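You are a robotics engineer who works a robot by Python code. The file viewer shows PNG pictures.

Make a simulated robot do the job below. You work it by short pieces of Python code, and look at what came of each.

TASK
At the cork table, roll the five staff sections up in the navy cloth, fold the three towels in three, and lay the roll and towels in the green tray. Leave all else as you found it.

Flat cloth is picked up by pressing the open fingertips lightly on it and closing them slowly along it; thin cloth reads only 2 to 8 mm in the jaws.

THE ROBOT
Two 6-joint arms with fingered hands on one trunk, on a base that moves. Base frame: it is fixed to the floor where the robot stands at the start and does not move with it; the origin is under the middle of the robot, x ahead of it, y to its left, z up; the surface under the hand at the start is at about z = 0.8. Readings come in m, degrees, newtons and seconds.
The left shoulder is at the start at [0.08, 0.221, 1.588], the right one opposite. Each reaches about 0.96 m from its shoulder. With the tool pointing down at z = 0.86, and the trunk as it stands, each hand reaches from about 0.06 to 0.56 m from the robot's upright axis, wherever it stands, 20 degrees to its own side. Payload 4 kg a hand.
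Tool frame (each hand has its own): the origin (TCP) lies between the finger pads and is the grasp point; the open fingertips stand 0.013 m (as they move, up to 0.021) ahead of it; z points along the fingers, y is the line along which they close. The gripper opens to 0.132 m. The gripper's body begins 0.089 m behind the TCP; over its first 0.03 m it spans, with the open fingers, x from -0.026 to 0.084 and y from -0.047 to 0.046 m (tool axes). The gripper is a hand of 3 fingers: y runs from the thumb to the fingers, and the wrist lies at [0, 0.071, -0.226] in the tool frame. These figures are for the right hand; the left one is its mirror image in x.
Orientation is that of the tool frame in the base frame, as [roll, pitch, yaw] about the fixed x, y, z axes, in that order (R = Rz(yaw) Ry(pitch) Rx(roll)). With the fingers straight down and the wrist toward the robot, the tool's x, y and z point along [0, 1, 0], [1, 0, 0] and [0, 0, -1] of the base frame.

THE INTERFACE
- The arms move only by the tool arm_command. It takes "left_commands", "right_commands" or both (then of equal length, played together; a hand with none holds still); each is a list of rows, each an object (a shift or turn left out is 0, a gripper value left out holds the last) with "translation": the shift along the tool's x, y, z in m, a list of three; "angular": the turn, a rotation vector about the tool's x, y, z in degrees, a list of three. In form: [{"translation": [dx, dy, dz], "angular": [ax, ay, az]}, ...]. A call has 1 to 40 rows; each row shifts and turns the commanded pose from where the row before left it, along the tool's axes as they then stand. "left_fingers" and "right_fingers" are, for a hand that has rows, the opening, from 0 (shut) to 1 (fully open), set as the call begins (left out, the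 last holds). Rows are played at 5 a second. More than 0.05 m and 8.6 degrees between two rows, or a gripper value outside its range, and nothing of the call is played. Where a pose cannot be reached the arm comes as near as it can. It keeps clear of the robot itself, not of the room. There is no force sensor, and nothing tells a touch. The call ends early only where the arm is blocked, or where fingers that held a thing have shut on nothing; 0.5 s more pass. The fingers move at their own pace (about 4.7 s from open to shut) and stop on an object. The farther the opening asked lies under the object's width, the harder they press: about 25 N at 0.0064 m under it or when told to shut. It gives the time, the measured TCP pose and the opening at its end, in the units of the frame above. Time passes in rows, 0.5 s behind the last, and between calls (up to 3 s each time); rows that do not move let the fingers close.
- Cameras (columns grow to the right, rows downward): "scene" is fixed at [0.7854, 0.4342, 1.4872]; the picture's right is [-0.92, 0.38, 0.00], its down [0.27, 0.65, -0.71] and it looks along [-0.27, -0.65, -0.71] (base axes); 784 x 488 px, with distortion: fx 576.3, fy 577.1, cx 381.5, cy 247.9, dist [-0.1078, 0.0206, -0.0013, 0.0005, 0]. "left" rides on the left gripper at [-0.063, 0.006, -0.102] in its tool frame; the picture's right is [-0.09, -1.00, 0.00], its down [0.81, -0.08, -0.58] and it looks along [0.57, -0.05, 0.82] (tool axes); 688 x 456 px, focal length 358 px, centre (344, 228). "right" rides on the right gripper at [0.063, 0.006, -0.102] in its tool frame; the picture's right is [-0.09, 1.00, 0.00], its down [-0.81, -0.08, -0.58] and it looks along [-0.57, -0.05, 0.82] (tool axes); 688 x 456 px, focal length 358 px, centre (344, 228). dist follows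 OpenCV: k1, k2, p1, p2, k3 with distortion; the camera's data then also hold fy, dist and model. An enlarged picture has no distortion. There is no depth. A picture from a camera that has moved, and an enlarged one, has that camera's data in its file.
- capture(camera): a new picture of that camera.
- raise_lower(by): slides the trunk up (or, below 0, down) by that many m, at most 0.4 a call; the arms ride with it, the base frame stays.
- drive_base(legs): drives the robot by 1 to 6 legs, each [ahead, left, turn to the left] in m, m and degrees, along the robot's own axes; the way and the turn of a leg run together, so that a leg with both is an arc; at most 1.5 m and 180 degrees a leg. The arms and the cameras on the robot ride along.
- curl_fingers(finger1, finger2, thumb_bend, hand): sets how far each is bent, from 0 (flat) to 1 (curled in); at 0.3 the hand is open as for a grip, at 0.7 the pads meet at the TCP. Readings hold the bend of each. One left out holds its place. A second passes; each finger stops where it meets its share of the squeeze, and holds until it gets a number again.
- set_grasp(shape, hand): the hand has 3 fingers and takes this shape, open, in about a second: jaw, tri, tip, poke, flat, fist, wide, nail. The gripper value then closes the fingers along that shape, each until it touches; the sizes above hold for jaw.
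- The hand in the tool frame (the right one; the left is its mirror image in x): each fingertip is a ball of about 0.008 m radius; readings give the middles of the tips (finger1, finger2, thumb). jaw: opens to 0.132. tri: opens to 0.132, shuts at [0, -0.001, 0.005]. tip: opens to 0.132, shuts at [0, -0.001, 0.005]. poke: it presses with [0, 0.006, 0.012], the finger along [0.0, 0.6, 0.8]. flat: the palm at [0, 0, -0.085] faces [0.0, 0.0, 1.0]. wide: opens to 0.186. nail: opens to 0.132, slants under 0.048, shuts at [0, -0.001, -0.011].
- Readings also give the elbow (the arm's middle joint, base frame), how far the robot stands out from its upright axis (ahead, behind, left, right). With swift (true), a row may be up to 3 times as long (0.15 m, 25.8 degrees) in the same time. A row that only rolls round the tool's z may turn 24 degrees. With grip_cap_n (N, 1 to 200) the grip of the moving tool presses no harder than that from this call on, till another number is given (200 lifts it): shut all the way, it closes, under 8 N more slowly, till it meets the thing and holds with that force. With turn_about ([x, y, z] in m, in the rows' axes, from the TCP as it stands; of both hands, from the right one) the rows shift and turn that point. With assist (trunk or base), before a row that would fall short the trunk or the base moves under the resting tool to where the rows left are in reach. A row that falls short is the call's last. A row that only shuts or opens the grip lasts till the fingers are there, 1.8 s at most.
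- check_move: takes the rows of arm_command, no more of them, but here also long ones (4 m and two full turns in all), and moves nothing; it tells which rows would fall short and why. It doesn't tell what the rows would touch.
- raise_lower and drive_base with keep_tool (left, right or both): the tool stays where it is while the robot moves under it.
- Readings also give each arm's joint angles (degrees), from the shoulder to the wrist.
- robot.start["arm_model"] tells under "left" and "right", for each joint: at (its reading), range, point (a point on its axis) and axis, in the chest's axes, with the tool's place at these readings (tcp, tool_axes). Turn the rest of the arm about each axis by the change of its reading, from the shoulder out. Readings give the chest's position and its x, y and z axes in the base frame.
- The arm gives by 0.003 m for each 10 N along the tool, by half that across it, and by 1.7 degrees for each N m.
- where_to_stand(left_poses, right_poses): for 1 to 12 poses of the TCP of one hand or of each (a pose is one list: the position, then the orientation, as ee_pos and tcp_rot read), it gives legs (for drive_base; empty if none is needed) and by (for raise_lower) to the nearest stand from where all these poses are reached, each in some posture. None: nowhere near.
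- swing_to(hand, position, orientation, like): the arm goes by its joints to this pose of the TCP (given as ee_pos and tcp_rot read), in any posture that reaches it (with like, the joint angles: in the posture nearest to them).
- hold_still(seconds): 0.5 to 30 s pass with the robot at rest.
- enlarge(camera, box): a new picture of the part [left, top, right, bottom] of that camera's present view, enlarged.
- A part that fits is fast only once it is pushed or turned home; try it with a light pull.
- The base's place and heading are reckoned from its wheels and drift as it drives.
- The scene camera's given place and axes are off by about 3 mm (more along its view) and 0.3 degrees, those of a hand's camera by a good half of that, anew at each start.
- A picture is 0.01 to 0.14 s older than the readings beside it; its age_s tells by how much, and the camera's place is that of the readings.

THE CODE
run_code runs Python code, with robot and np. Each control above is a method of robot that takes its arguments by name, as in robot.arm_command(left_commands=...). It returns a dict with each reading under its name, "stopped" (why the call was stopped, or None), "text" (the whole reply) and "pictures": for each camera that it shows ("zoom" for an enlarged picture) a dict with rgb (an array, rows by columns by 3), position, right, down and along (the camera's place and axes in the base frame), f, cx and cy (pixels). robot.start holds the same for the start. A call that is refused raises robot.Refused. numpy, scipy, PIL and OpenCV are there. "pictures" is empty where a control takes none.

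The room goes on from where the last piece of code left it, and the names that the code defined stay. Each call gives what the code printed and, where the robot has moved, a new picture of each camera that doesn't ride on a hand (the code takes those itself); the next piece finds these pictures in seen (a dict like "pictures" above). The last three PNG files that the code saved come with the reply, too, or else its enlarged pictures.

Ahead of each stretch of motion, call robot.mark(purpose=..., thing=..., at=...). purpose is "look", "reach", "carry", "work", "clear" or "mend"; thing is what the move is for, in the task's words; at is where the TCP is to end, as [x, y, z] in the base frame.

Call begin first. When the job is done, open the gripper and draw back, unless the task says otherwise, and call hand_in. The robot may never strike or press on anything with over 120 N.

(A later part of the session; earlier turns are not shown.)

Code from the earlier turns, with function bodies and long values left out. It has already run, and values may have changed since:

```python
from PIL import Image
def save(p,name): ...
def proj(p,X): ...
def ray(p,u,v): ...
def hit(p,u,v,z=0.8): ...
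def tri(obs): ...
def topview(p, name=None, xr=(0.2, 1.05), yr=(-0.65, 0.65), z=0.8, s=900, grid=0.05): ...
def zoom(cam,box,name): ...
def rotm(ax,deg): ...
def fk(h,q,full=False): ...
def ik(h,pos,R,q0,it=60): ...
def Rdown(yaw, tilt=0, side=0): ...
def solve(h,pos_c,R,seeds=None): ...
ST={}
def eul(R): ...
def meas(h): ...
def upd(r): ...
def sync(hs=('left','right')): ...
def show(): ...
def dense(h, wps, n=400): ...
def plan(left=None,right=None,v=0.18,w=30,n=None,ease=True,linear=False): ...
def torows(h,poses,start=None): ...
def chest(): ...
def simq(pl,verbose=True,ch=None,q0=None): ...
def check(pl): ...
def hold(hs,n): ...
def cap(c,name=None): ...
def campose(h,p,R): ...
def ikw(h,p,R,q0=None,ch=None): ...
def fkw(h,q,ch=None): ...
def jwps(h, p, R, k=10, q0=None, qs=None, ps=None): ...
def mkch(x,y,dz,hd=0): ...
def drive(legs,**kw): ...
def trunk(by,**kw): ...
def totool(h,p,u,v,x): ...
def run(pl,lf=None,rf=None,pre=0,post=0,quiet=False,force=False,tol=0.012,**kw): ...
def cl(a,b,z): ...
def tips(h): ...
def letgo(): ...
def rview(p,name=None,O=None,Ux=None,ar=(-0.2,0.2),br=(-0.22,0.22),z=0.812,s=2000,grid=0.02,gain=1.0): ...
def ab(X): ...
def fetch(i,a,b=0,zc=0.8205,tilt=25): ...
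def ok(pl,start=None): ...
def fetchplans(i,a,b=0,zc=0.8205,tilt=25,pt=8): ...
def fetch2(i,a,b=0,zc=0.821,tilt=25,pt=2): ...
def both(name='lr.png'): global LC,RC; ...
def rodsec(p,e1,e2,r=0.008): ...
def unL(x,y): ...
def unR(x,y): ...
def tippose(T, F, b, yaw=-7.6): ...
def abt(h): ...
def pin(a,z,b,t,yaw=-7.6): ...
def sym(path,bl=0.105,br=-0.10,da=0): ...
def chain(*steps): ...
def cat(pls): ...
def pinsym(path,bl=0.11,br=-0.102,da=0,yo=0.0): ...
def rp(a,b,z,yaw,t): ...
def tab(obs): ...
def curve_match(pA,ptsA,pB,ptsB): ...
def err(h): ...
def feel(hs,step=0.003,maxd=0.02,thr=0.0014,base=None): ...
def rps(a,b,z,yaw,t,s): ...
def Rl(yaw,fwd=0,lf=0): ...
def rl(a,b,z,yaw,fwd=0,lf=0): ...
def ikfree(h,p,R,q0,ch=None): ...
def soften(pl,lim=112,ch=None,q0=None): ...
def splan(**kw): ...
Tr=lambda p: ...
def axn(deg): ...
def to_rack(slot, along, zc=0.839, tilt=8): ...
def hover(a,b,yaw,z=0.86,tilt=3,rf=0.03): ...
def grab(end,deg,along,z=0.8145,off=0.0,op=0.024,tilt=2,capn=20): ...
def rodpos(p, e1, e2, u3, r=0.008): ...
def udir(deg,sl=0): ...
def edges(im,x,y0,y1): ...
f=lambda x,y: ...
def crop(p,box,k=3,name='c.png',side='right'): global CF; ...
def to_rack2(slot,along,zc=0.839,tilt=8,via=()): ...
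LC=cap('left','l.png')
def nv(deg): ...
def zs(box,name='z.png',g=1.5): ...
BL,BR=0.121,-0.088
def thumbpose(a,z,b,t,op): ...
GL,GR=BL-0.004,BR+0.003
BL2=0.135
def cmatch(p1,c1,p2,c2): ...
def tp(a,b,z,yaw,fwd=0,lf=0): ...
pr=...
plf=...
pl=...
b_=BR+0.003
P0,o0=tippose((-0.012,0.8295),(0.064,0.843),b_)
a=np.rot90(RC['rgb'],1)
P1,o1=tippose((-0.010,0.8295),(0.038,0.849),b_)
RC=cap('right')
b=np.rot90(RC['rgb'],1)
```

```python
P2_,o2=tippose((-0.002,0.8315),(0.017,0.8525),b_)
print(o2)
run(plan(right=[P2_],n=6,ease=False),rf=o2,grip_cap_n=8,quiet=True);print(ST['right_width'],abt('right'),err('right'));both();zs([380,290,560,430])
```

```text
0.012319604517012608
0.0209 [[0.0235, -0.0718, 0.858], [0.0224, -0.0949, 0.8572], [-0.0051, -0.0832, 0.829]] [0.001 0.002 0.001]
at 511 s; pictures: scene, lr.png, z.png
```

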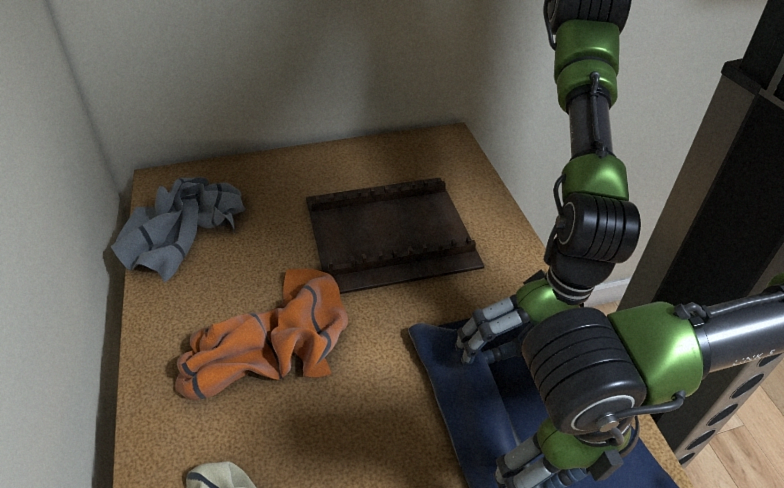

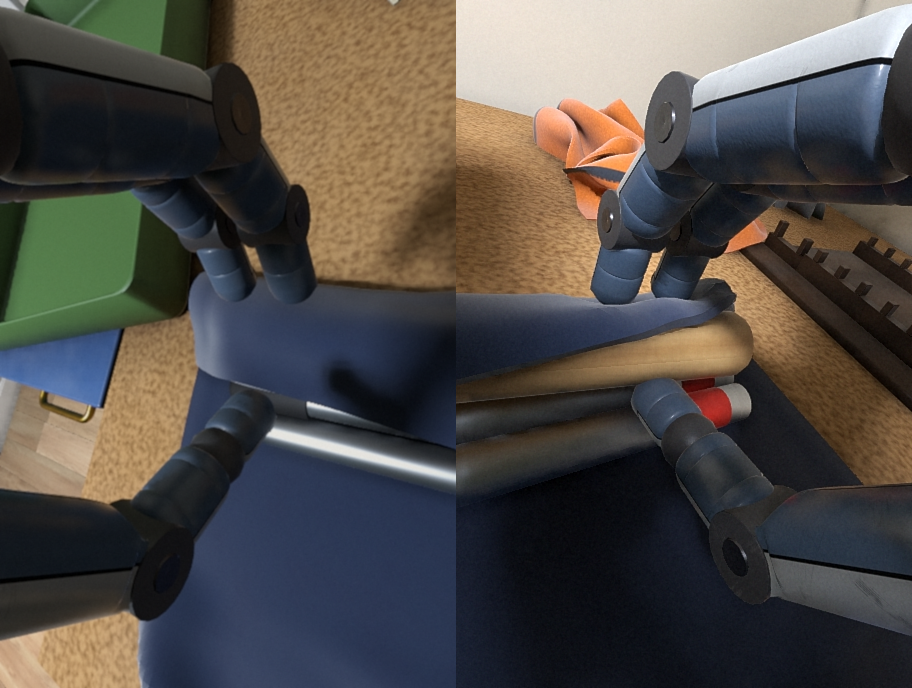

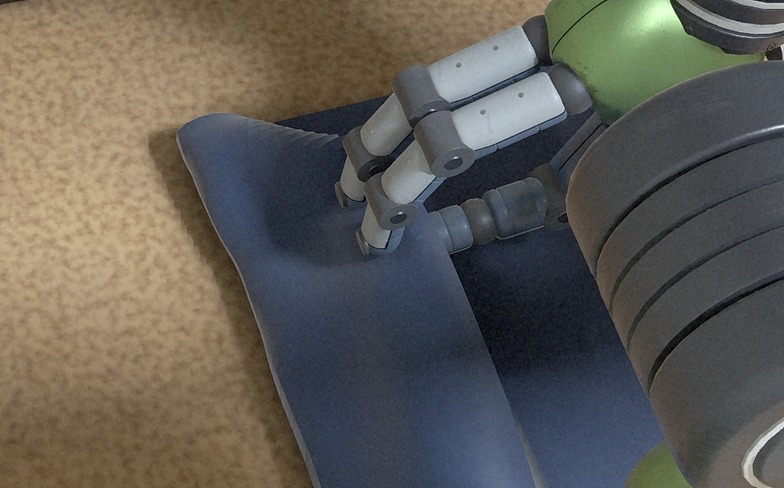

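```python
Pa,oa=tippose((-0.010,0.837),(0.021,0.8565),b_);Pb,ob=tippose((-0.005,0.846),(0.021,0.8565),b_);Pc,oc=tippose((0.005,0.8515),(0.0205,0.8575),b_)
run(plan(right=[Pa],n=3,ease=False),rf=oa,quiet=True)
run(plan(right=[Pb],n=2,ease=False),rf=ob,quiet=True);print(ST['right_width'],abt('right'));RC=cap('right');a=np.rot90(RC['rgb'],1)
run(plan(right=[Pc],n=2,ease=False),rf=0,grip_cap_n=20,post=1,quiet=True);print(ST['right_width'],abt('right'));RC=cap('right');b=np.rot90(RC['rgb'],1)
Image.fromarray(np.hstack([a,b])).save('lr.png');zs([380,290,560,430])
```

```text
0.0144 [[0.0215, -0.0717, 0.8559], [0.0207, -0.0951, 0.8564], [-0.0034, -0.084, 0.8479]]
0.0089 [[0.0208, -0.0715, 0.8592], [0.0204, -0.0955, 0.859], [0.0053, -0.0835, 0.8546]]
at 517 s; pictures: scene, lr.png, z.png
```

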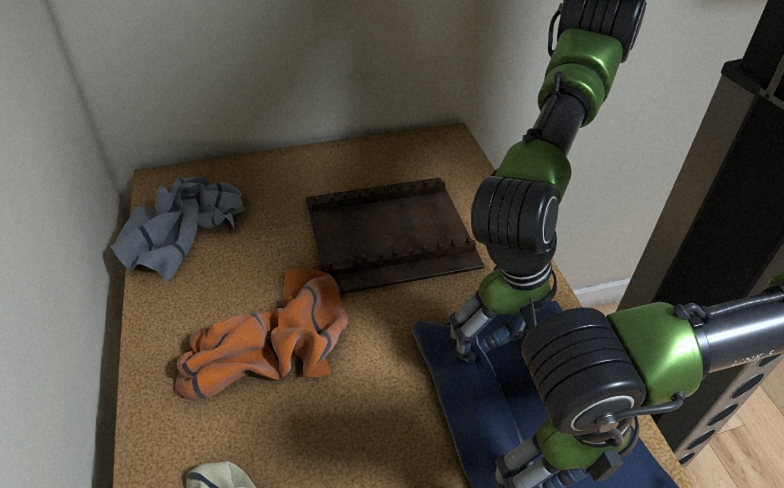

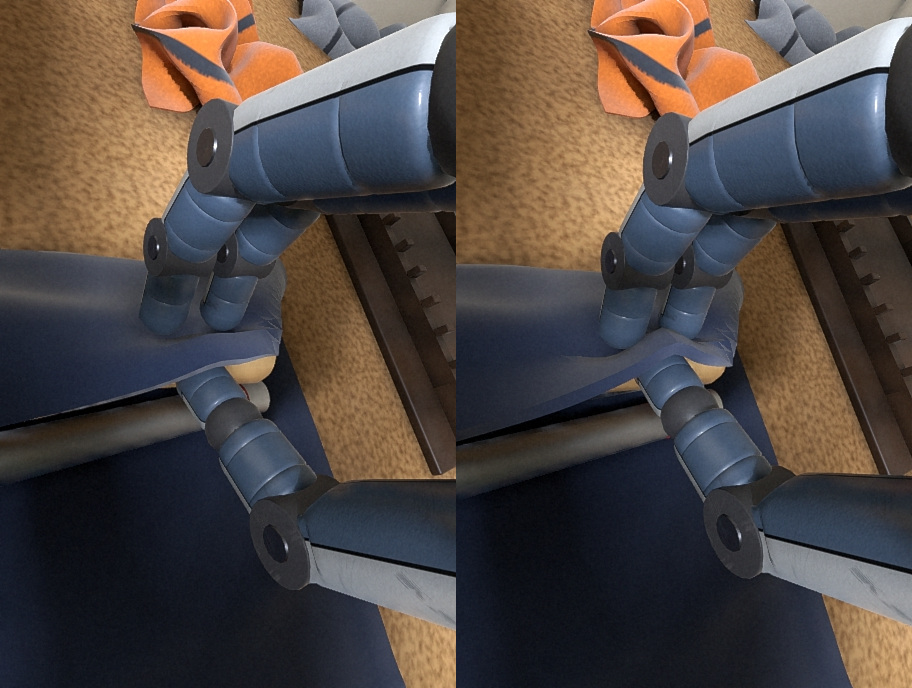

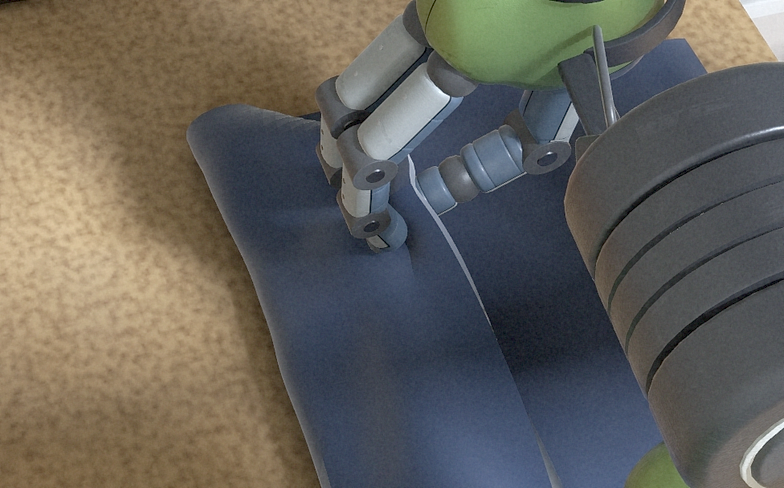

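```python
run(plan(right=[pin(0.02,0.875,b_,20),pin(0.028,0.892,b_,20)],v=0.08),quiet=True)
both();Z=zs([380,290,620,488])
rview(LC,'v2.png',ar=(-0.05,0.1),br=(0.04,0.23),s=3000,z=0.83,gain=1.7,grid=0.01)
```

```text
at 519 s; pictures: scene, lr.png, z.png, v2.png
```

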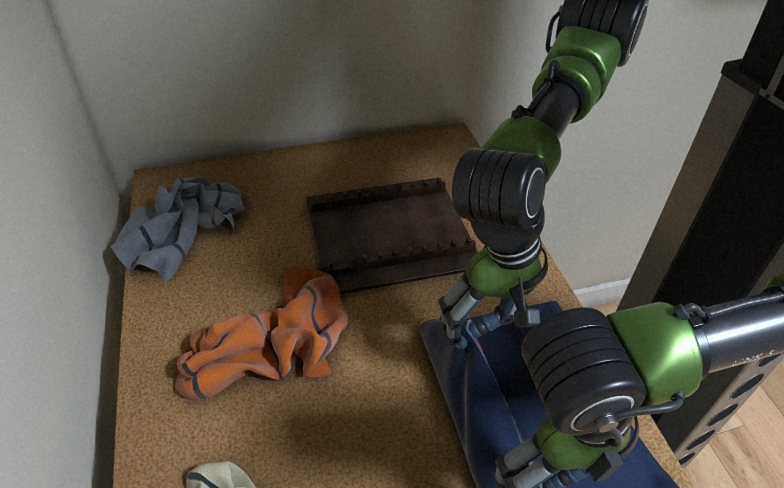

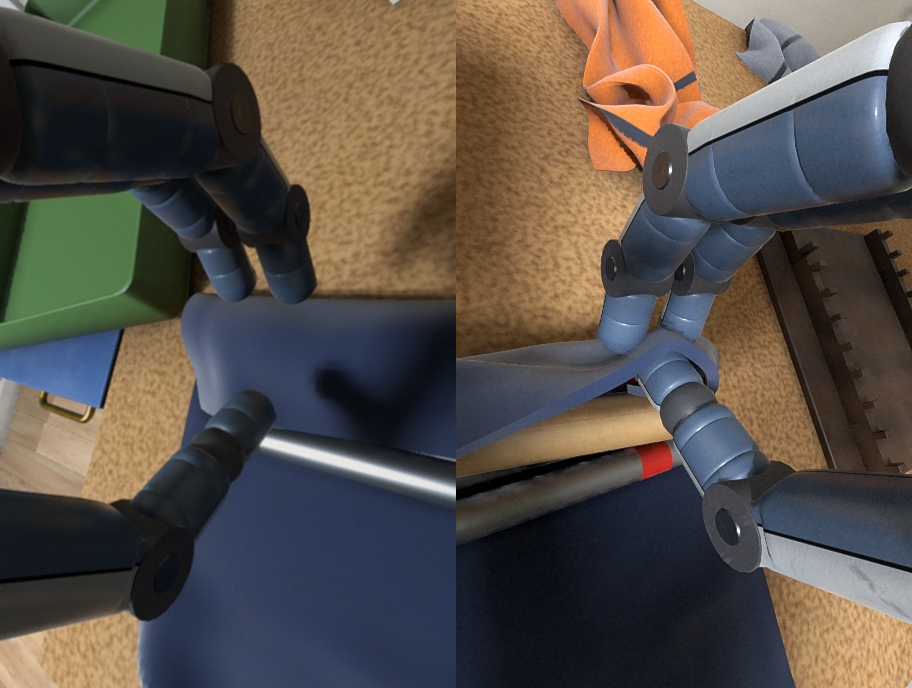

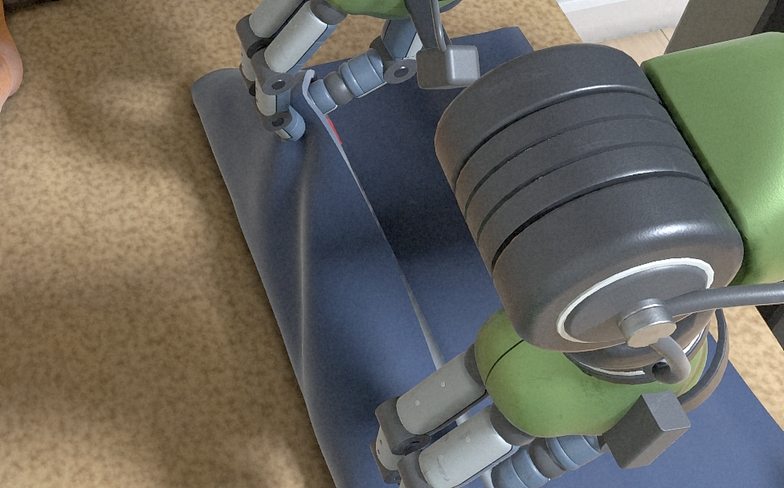

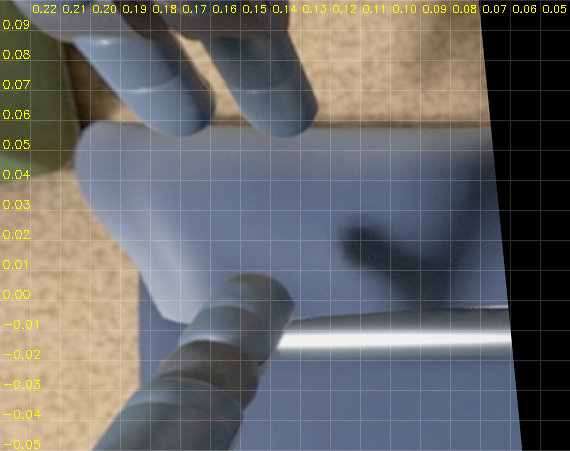

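```python
bl=0.118
Q0,o0=tippose((-0.026,0.84),(0.022,0.852),bl)
run(plan(left=[Q0],n=5),lf=o0,quiet=True);print(err('left'))
feel(['left'],step=0.004,maxd=0.0155,thr=0.0013)
print(abt('left'));both()
```

```text
[ 0.001 -0.     0.   ]
{'left': (np.float64(0.8464), np.float64(0.1))}
{'left': (np.float64(0.8424), np.float64(0.2))}
{'left': (np.float64(0.8384), np.float64(0.6))}
{'left': (np.float64(0.8344), np.float64(1.0))}
[[0.021, 0.1057, 0.8365], [0.022, 0.1294, 0.8366], [-0.0278, 0.1181, 0.8257]]
at 524 s; pictures: scene, lr.png
```

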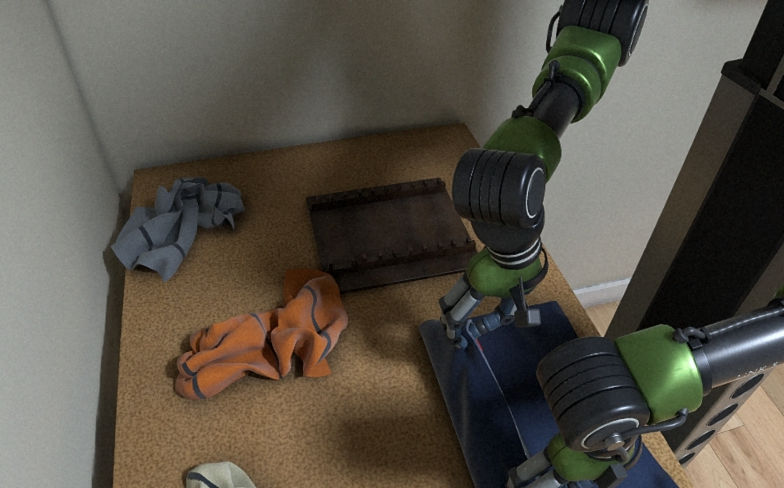

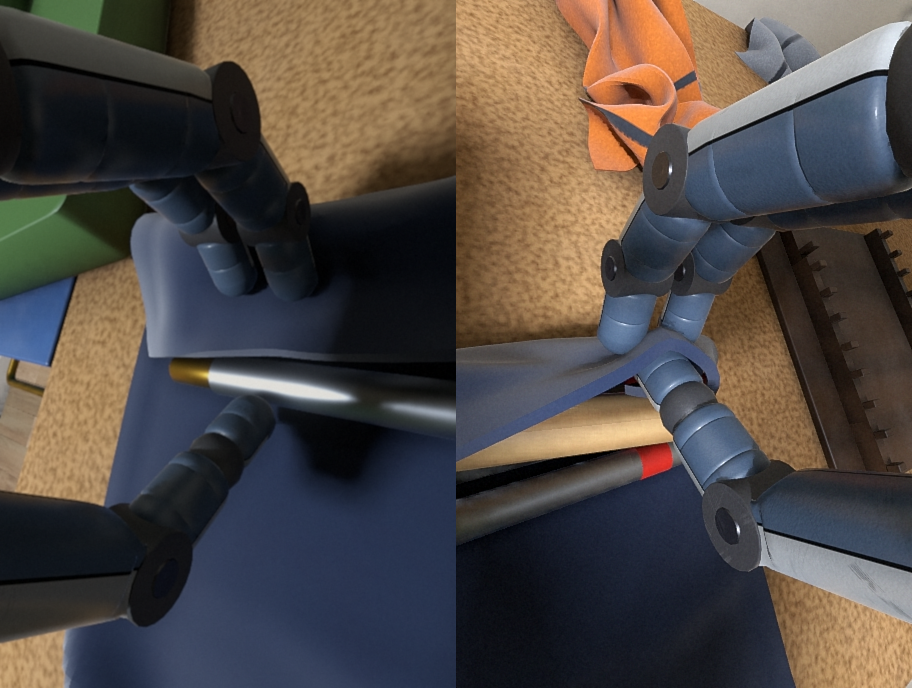

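```python
Qa,oa=tippose((-0.013,0.828),(0.018,0.838),bl);Qb,ob=tippose((0.001,0.8335),(0.016,0.8395),bl)
run(plan(left=[Qa],n=3,ease=False),lf=oa,quiet=True);LC=cap('left');a=np.rot90(LC['rgb'],-1)
run(plan(left=[Qb],n=3,ease=False),lf=0,grip_cap_n=20,post=1,quiet=True);print(ST['left_width'],abt('left'));LC=cap('left');b=np.rot90(LC['rgb'],-1)
Image.fromarray(np.hstack([a,b])).save('lr.png')
```

```text
0.0089 [[0.0147, 0.1056, 0.8403], [0.0145, 0.1295, 0.8399], [0.0015, 0.1179, 0.8378]]
at 526 s; pictures: scene, lr.png
```

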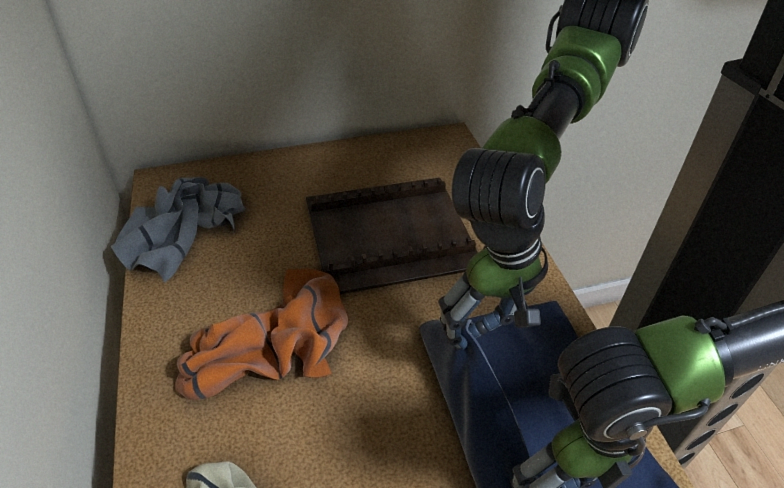

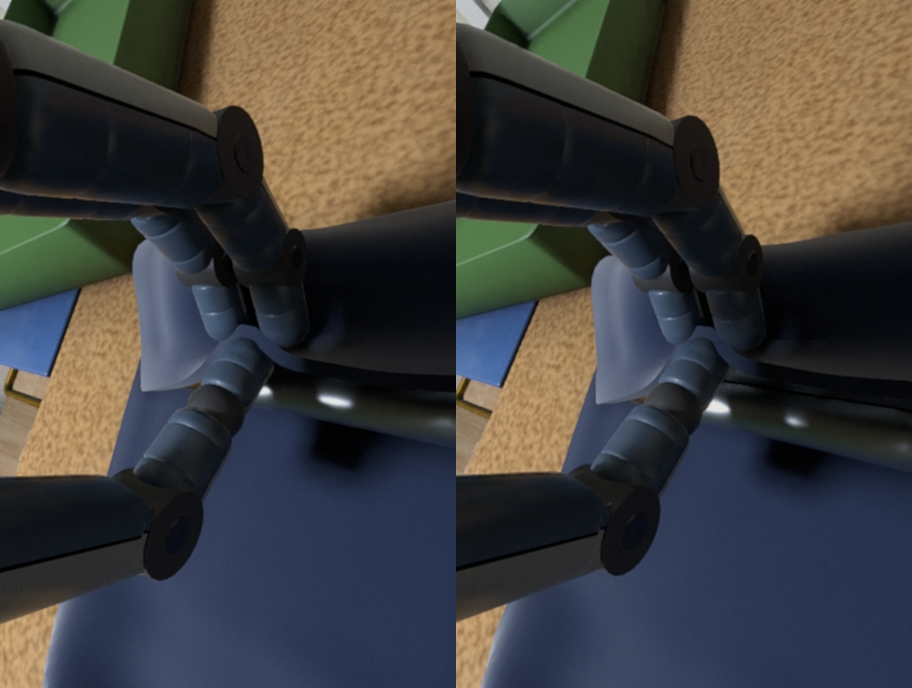

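```python
run(plan(left=[pin(0.015,0.865,bl,20),pin(0.026,0.892,bl,20)],v=0.08),quiet=True)
print(ST['left_width'],ST['right_width'],ST['left_fingertips'],ST['right_fingertips'])
both();zs([400,280,540,400])
```

```text
0.0089 0.0032 [[-0.0121, 0.0076, 0.003], [0.0118, 0.0072, 0.0032], [0.0002, -0.0057, 0.0005]] [[0.0121, 0.0063, 0.0041], [-0.0123, 0.0067, 0.0041], [0.0007, -0.0065, 0.0015]]
at 528 s; pictures: scene, lr.png, z.png
```

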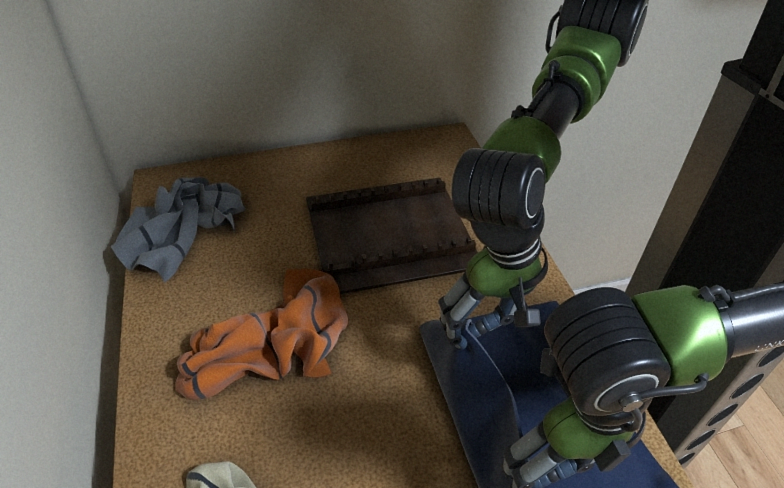

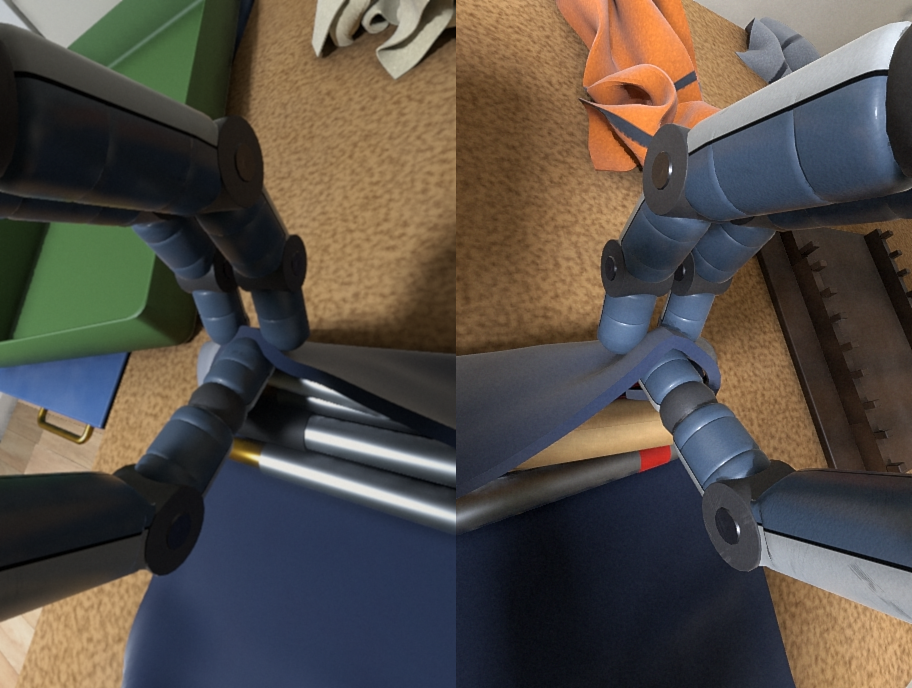

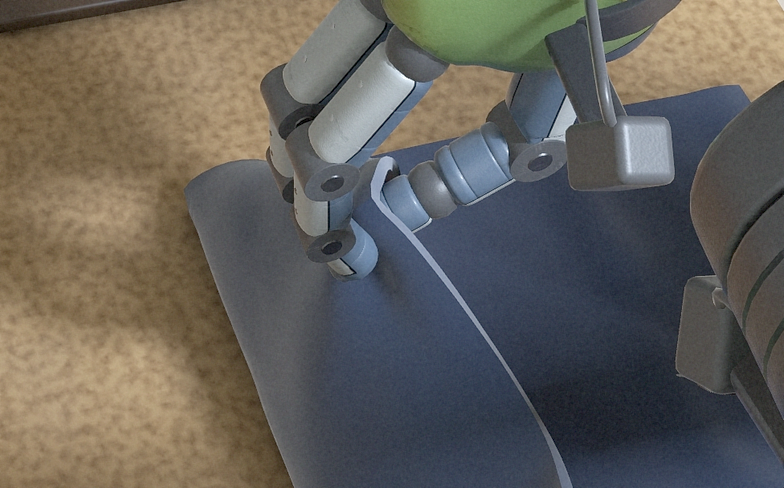

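```python
bl,b_=0.129,-0.101
robot.mark(purpose='work',thing='navy cloth',at=cl(-0.05,bl,0.84).tolist())
path=[(0.005,0.893,22),(-0.026,0.882,27),(-0.043,0.862,30),(-0.05,0.842,32)]
pl=plan(left=[pin(a,z,b,t) for (a,z,t),b in zip(path,[0.126,bl,bl,bl])],right=[pin(a,z,b,t) for (a,z,t),b in zip(path,[-0.097,b_,b_,b_])],v=0.06)
run(pl,quiet=True);both();Z=zs([380,280,640,488]);rview(Z,'v1.png',ar=(-0.1,0.08),br=(-0.2,0.1),s=3000,z=0.815,gain=1.8,grid=0.01)
```

```text
at 531 s; pictures: scene, lr.png, z.png, v1.png
```

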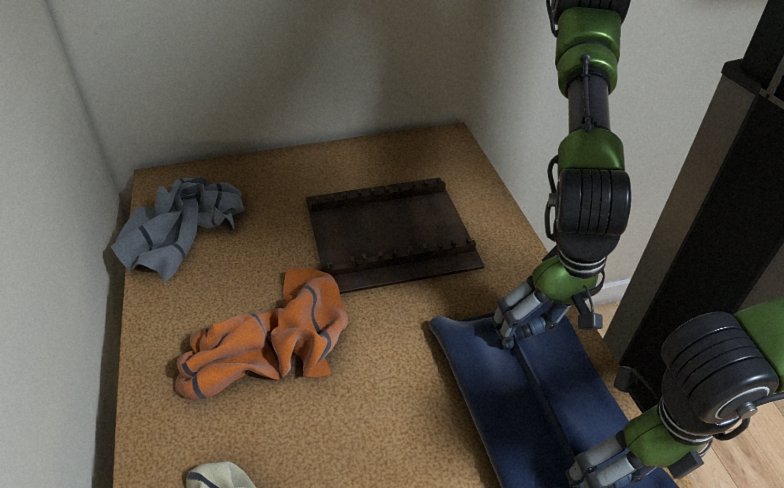

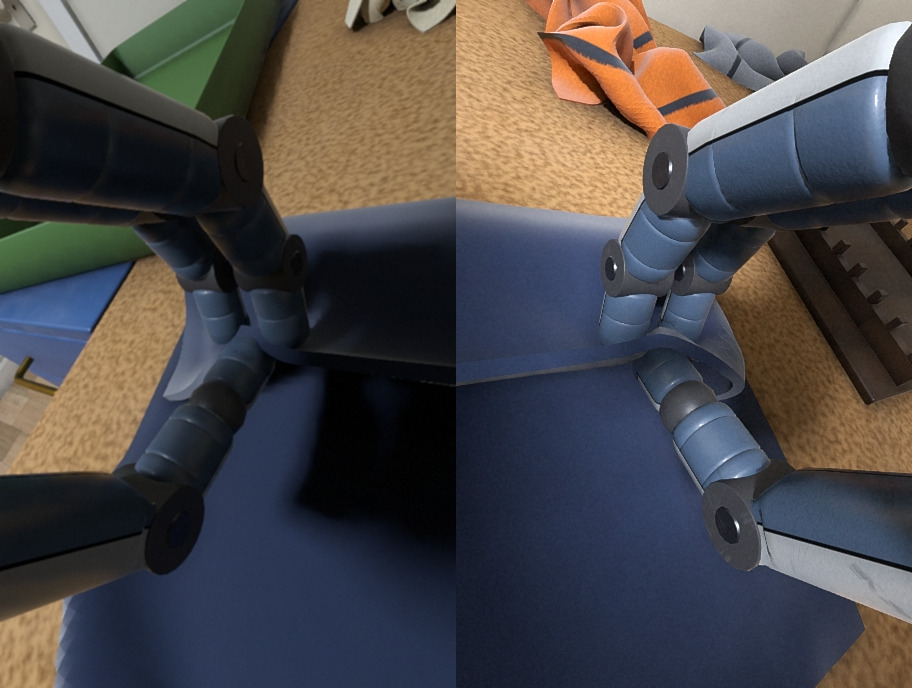

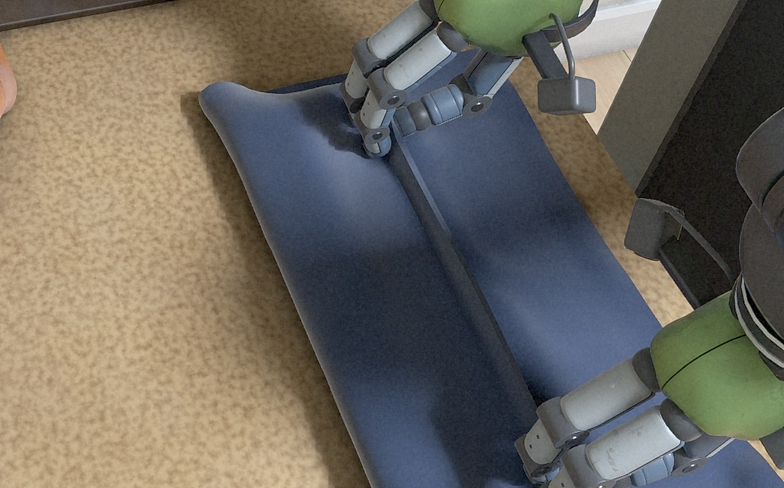

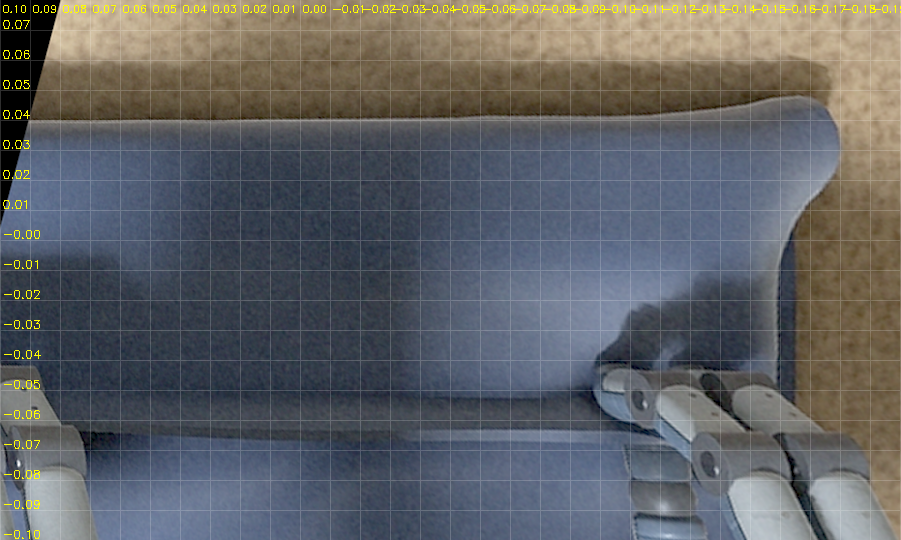

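```python
T=ab(tips('right')[2]);print(T)
op=0.016
pl=plan(right=[thumbpose(T[0]+0.001,T[2],b_,32,op)],n=2,ease=False)
run(pl,rf=op,quiet=True)
run(plan(right=[thumbpose(T[0]+0.003,T[2]-0.001,-0.14,31,op),thumbpose(T[0]+0.002,T[2]-0.004,-0.178,30,op)],v=0.07),quiet=True)
both();Z=zs([380,280,640,488])
```

```text
[-0.054 -0.097  0.844]
at 535 s; pictures: scene, lr.png, z.png
```

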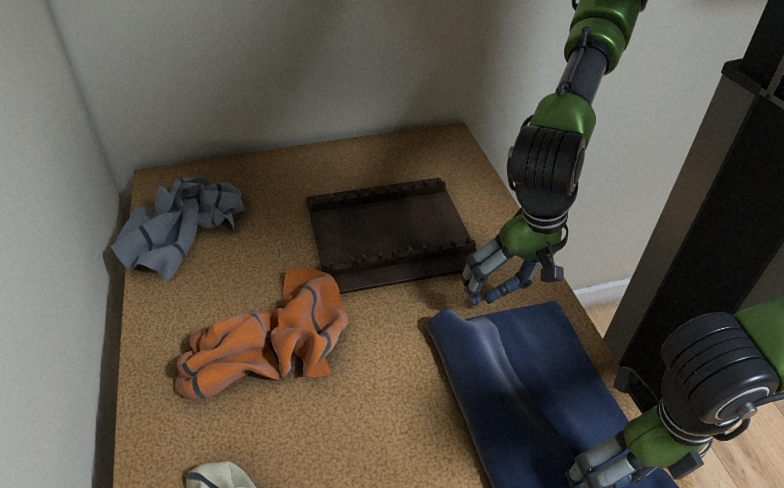

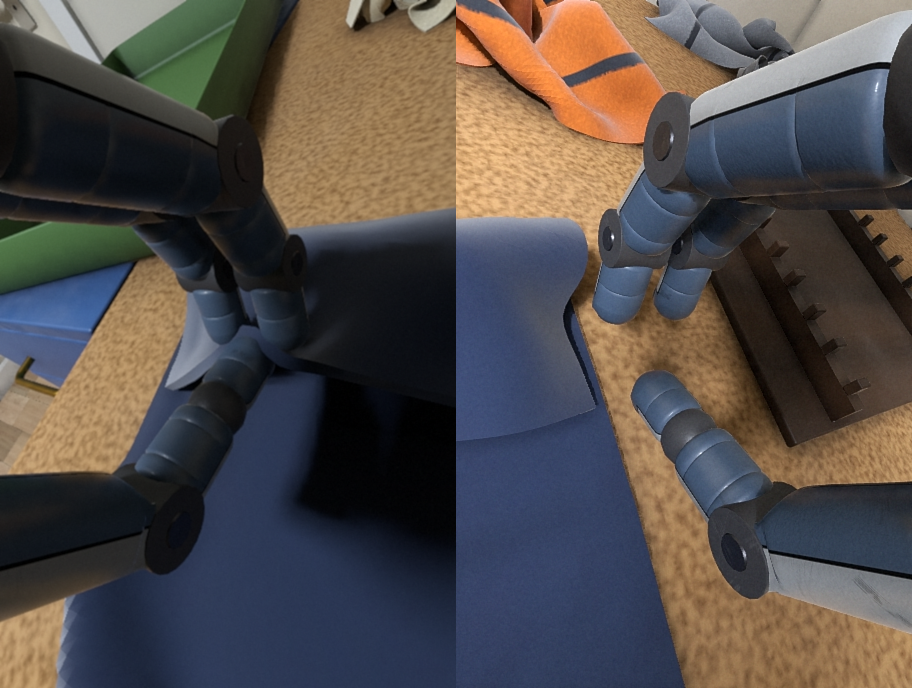

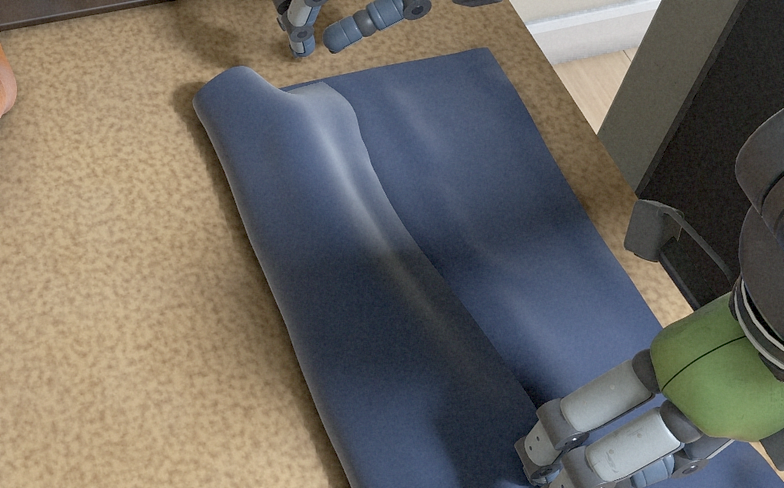

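```python
robot.mark(purpose='reach',thing='navy cloth and staff sections',at=cl(-0.012,GL,0.818).tolist())
run(plan(left=[pin(-0.053,0.838,bl,31),pin(-0.07,0.84,bl,24),pin(-0.078,0.858,bl,17)],right=[rp(-0.052,-0.176,0.855,-7.6,27),rp(-0.05,-0.165,0.872,-7.6,22),rp(-0.045,-0.14,0.882,-7.6,18)],n=7),lf=0.045,rf=0.055,pre=1,quiet=True)
run(splan(**sym([(-0.035,0.88,13),(-0.012,0.866,8)],GL,GR),n=10),lf=0.115,rf=0.115,quiet=True)
both()
a=rview(LC,ar=(-0.1,0.08),br=(0.04,0.24),z=0.808,s=2500,gain=1.7,grid=0.01);b=rview(RC,ar=(-0.1,0.08),br=(-0.2,0.0),z=0.808,s=2500,gain=1.7,grid=0.01)
Image.fromarray(np.hstack([a[:450],b[:450]])).save('tl.png');print(abt('left'),abt('right'))
```

```text
[[0.0544, 0.1055, 0.8722], [0.0548, 0.1289, 0.8715], [-0.0766, 0.1166, 0.8499]] [[0.0542, -0.0708, 0.8694], [0.0539, -0.0948, 0.8693], [-0.0767, -0.0832, 0.8522]]
at 540 s; pictures: scene, lr.png, tl.png
```

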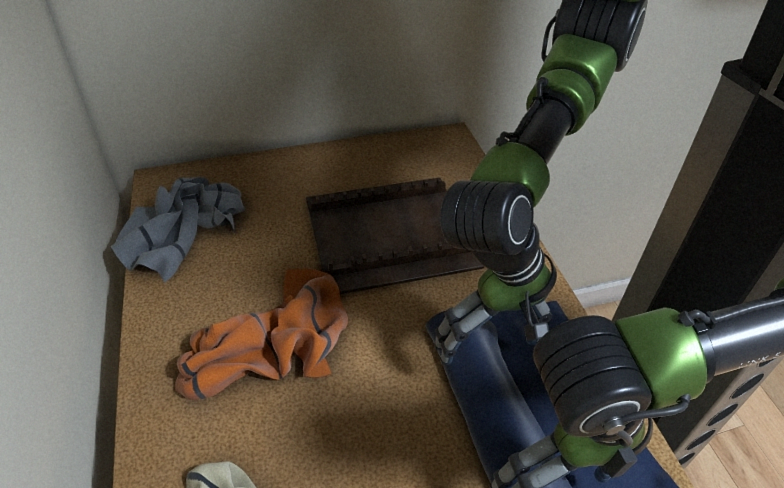

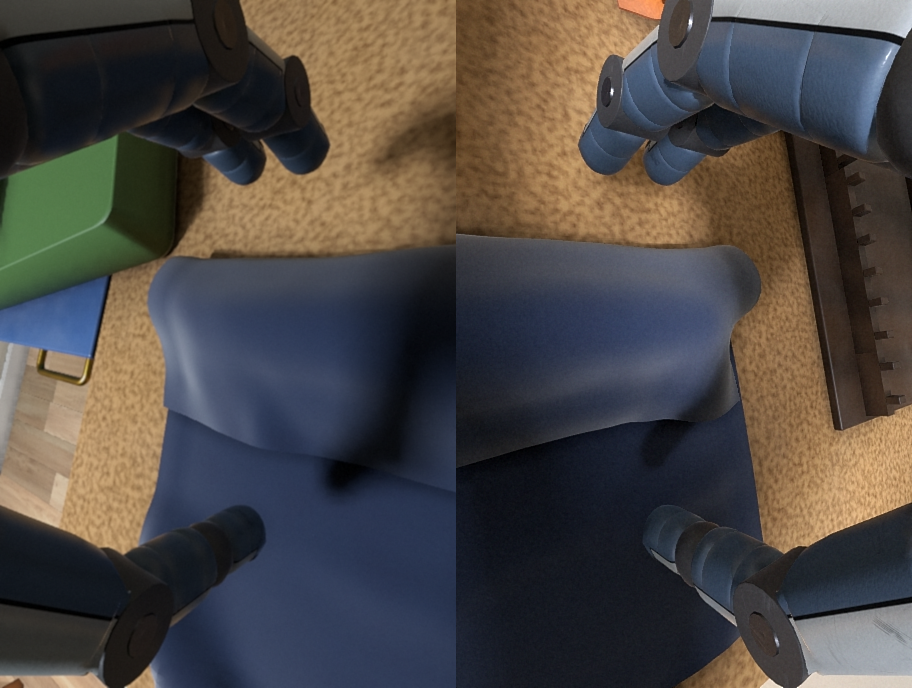

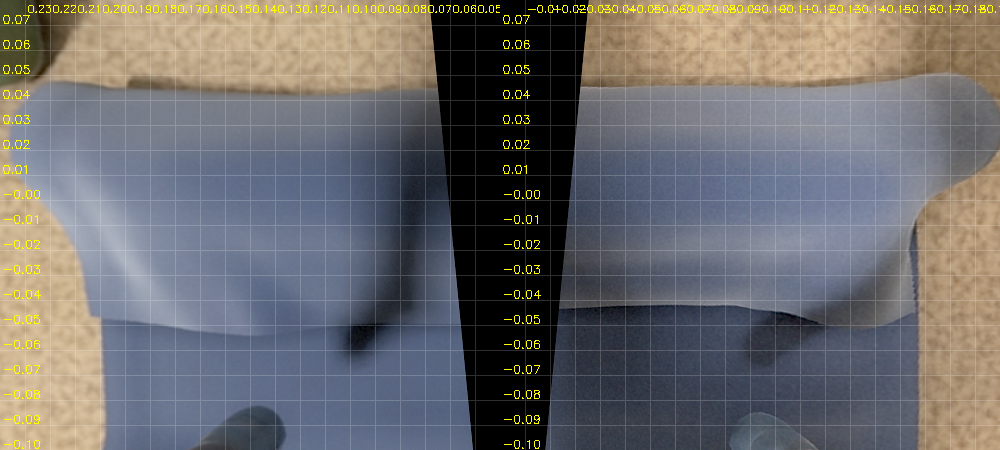

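```python
run(plan(**sym([(-0.008,0.838,3),(-0.007,0.8175,-0.3)],GL,GR),n=6),lf=0.104,rf=0.104,quiet=True);print(abt('left'),abt('right'))
robot.mark(purpose='work',thing='navy cloth and staff sections',at=cl(0.012,GL,0.8175).tolist())
run(plan(**sym([(0.0115,0.8172,-0.3)],GL,GR),n=8,ease=False),lf=0.052,rf=0.052,grip_cap_n=18,post=2,quiet=True)
print(ST['left_width'],ST['right_width'],abt('left'),abt('right'));both()
```

```text
[[0.0534, 0.1043, 0.8122], [0.0538, 0.1294, 0.8112], [-0.0678, 0.1172, 0.8144]] [[0.0527, -0.0713, 0.8104], [0.0541, -0.0952, 0.8112], [-0.0665, -0.0839, 0.8133]]
0.0667 0.0674 [[0.0537, 0.1053, 0.8117], [0.053, 0.1293, 0.8118], [-0.0303, 0.1173, 0.8134]] [[0.0561, -0.0708, 0.811], [0.0555, -0.095, 0.8107], [-0.0297, -0.0838, 0.8132]]
at 545 s; pictures: scene, lr.png
```

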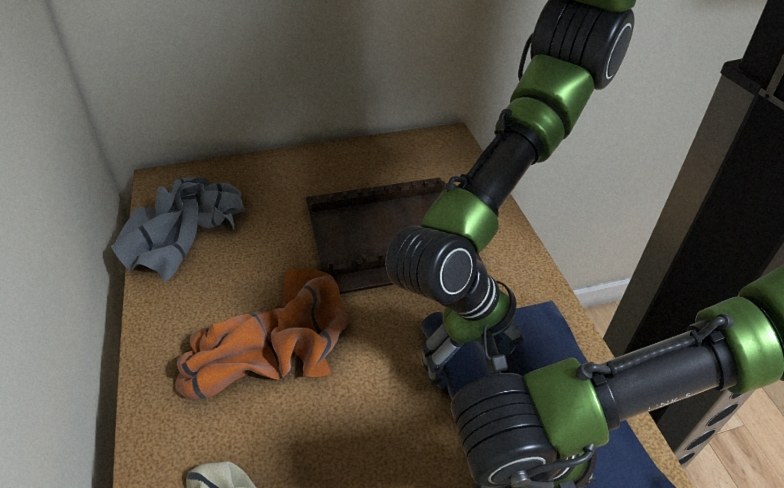

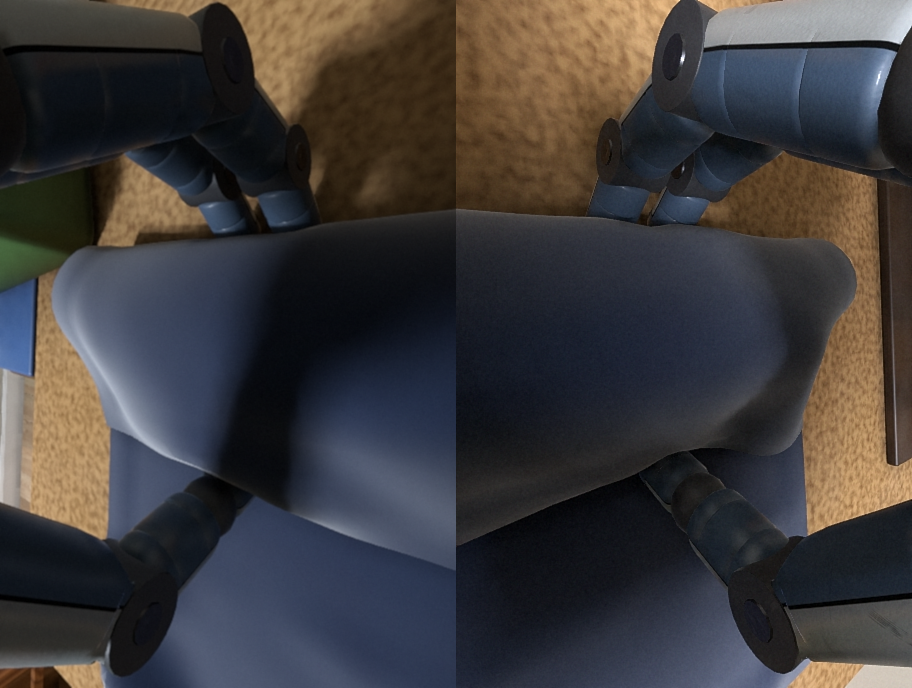

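```python
robot.mark(purpose='reach',thing='navy cloth',at=cl(-0.152,BL,0.8135).tolist())
run(plan(**sym([(0.005,0.819,0),(0.002,0.822,1)],GL,GR),n=5,ease=False),lf=0.098,rf=0.098,quiet=True);both('a.png')
run(plan(**sym([(0.001,0.845,4),(-0.005,0.88,12)],GL,GR),n=5),quiet=True)
run(plan(**sym([(-0.06,0.886,13),(-0.125,0.864,7),(-0.155,0.835,4)],BL,BR,0.005),n=12),lf=0.026,rf=0.026,quiet=True)
both()
a=rview(LC,ar=(-0.21,-0.06),br=(0.04,0.22),z=0.804,s=2500,gain=1.4,grid=0.01);b=rview(RC,ar=(-0.21,-0.06),br=(-0.19,-0.01),z=0.804,s=2500,gain=1.4,grid=0.01)
Z=zoom('scene',[380,280,640,488],'z.png');c=rview(Z,ar=(-0.08,0.08),br=(-0.2,0.16),s=2500,z=0.815,gain=1.8,grid=0.01)
Image.fromarray(np.vstack([np.hstack([a[:370,:450],b[:370,:450]]),c[:,:900]])).save('tl.png');print(abt('left'),abt('right'))
```

```text
[[-0.1338, 0.1082, 0.8322], [-0.1356, 0.1326, 0.8332], [-0.177, 0.1212, 0.8309]] [[-0.1291, -0.0753, 0.8322], [-0.1279, -0.0984, 0.8323], [-0.1706, -0.0866, 0.83]]
at 551 s; pictures: scene, lr.png, z.png, tl.png
```

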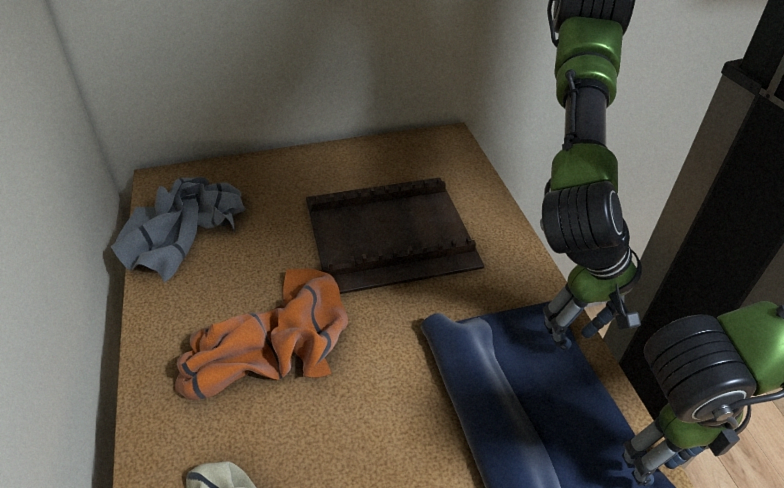

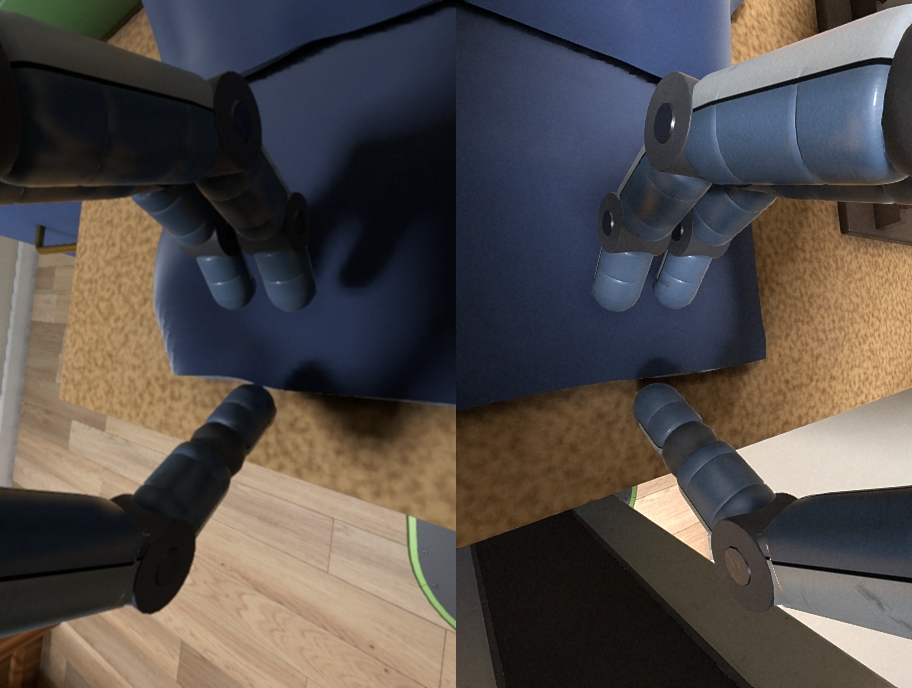

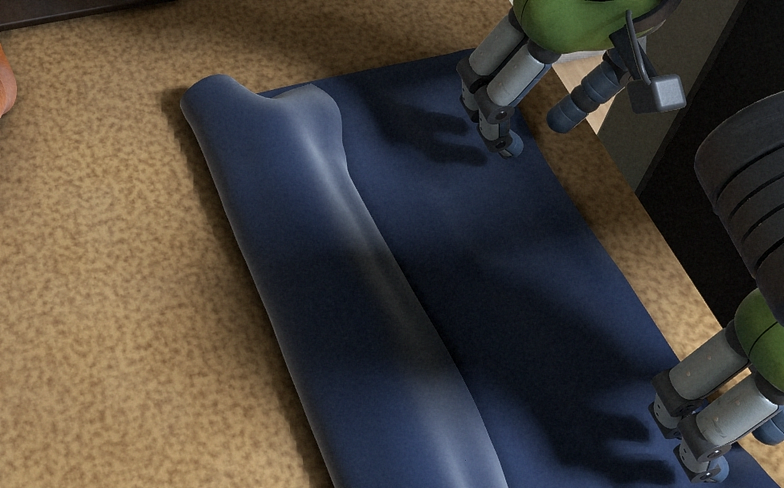

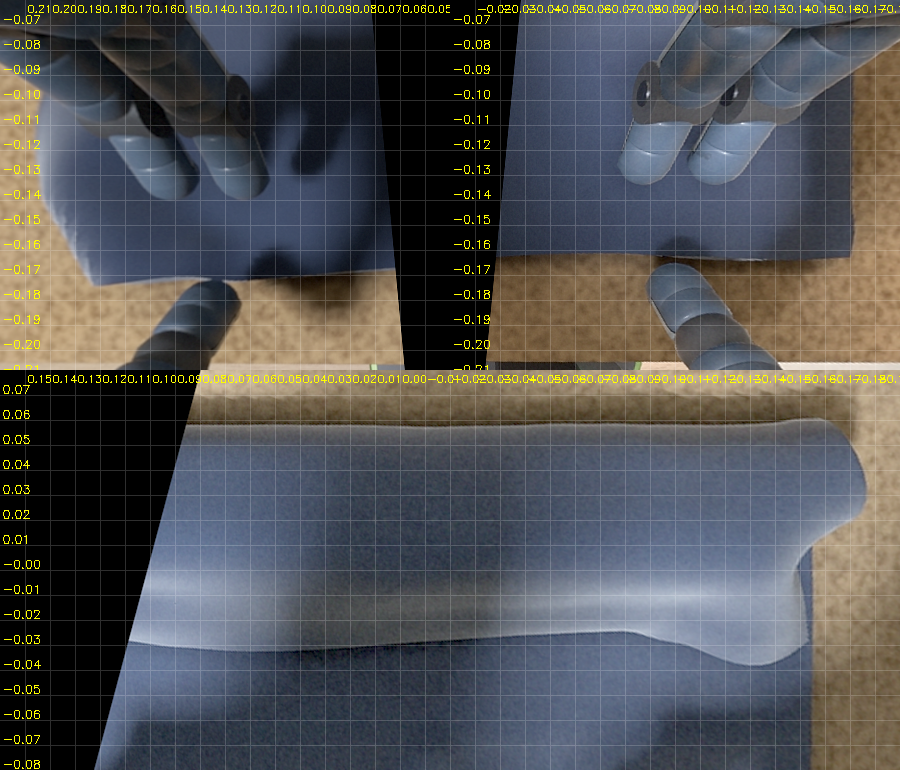

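```python
run(plan(**sym([(-0.16,0.8135,3.5)],BL,BR,0.009),n=3),quiet=True);print(abt('left'),abt('right'))
robot.mark(purpose='work',thing='navy cloth',at=cl(0.048,BL,0.875).tolist())
run(plan(**sym([(-0.1495,0.8135,3.5)],BL,BR,0.009),n=4,ease=False),lf=0,rf=0,grip_cap_n=20,post=1,quiet=True)
print(ST['left_width'],ST['right_width']);both('a.png')
path=[(-0.142,0.83,5),(-0.12,0.864,11),(-0.085,0.895,18),(-0.04,0.912,22),(0.005,0.903,20),(0.043,0.876,14)]
pl=plan(**pinsym(path,BL,BR,0.0),v=0.12);print(ok(pl))
run(pl);both();zs([330,290,640,488])
```

```text
[[-0.1392, 0.1084, 0.8117], [-0.1395, 0.133, 0.8121], [-0.1824, 0.1214, 0.8108]] [[-0.1302, -0.0762, 0.8121], [-0.13, -0.0996, 0.8127], [-0.1723, -0.0869, 0.8105]]
0.0 0.0
OK
t 557.8 stopped None base [0.1813, 0.1057, 0.2] chest z 1.5583
  left [0.557 0.273 0.882] [166.1, 0.0, 82.5] w 0.0 q [-10.6, -8.9, 0.0, 94.6, 1.4, -111.6, 3.1] err [-0.2 -0.1  0.7]
  right [0.53  0.068 0.881] [165.8, 0.0, 82.7] w 0.0 q [-32.1, -6.3, 0.0, 91.9, 16.7, -105.3, 41.3] err [ 0.7  1.6 -0.2]
at 558 s; pictures: scene, a.png, lr.png, z.png
```

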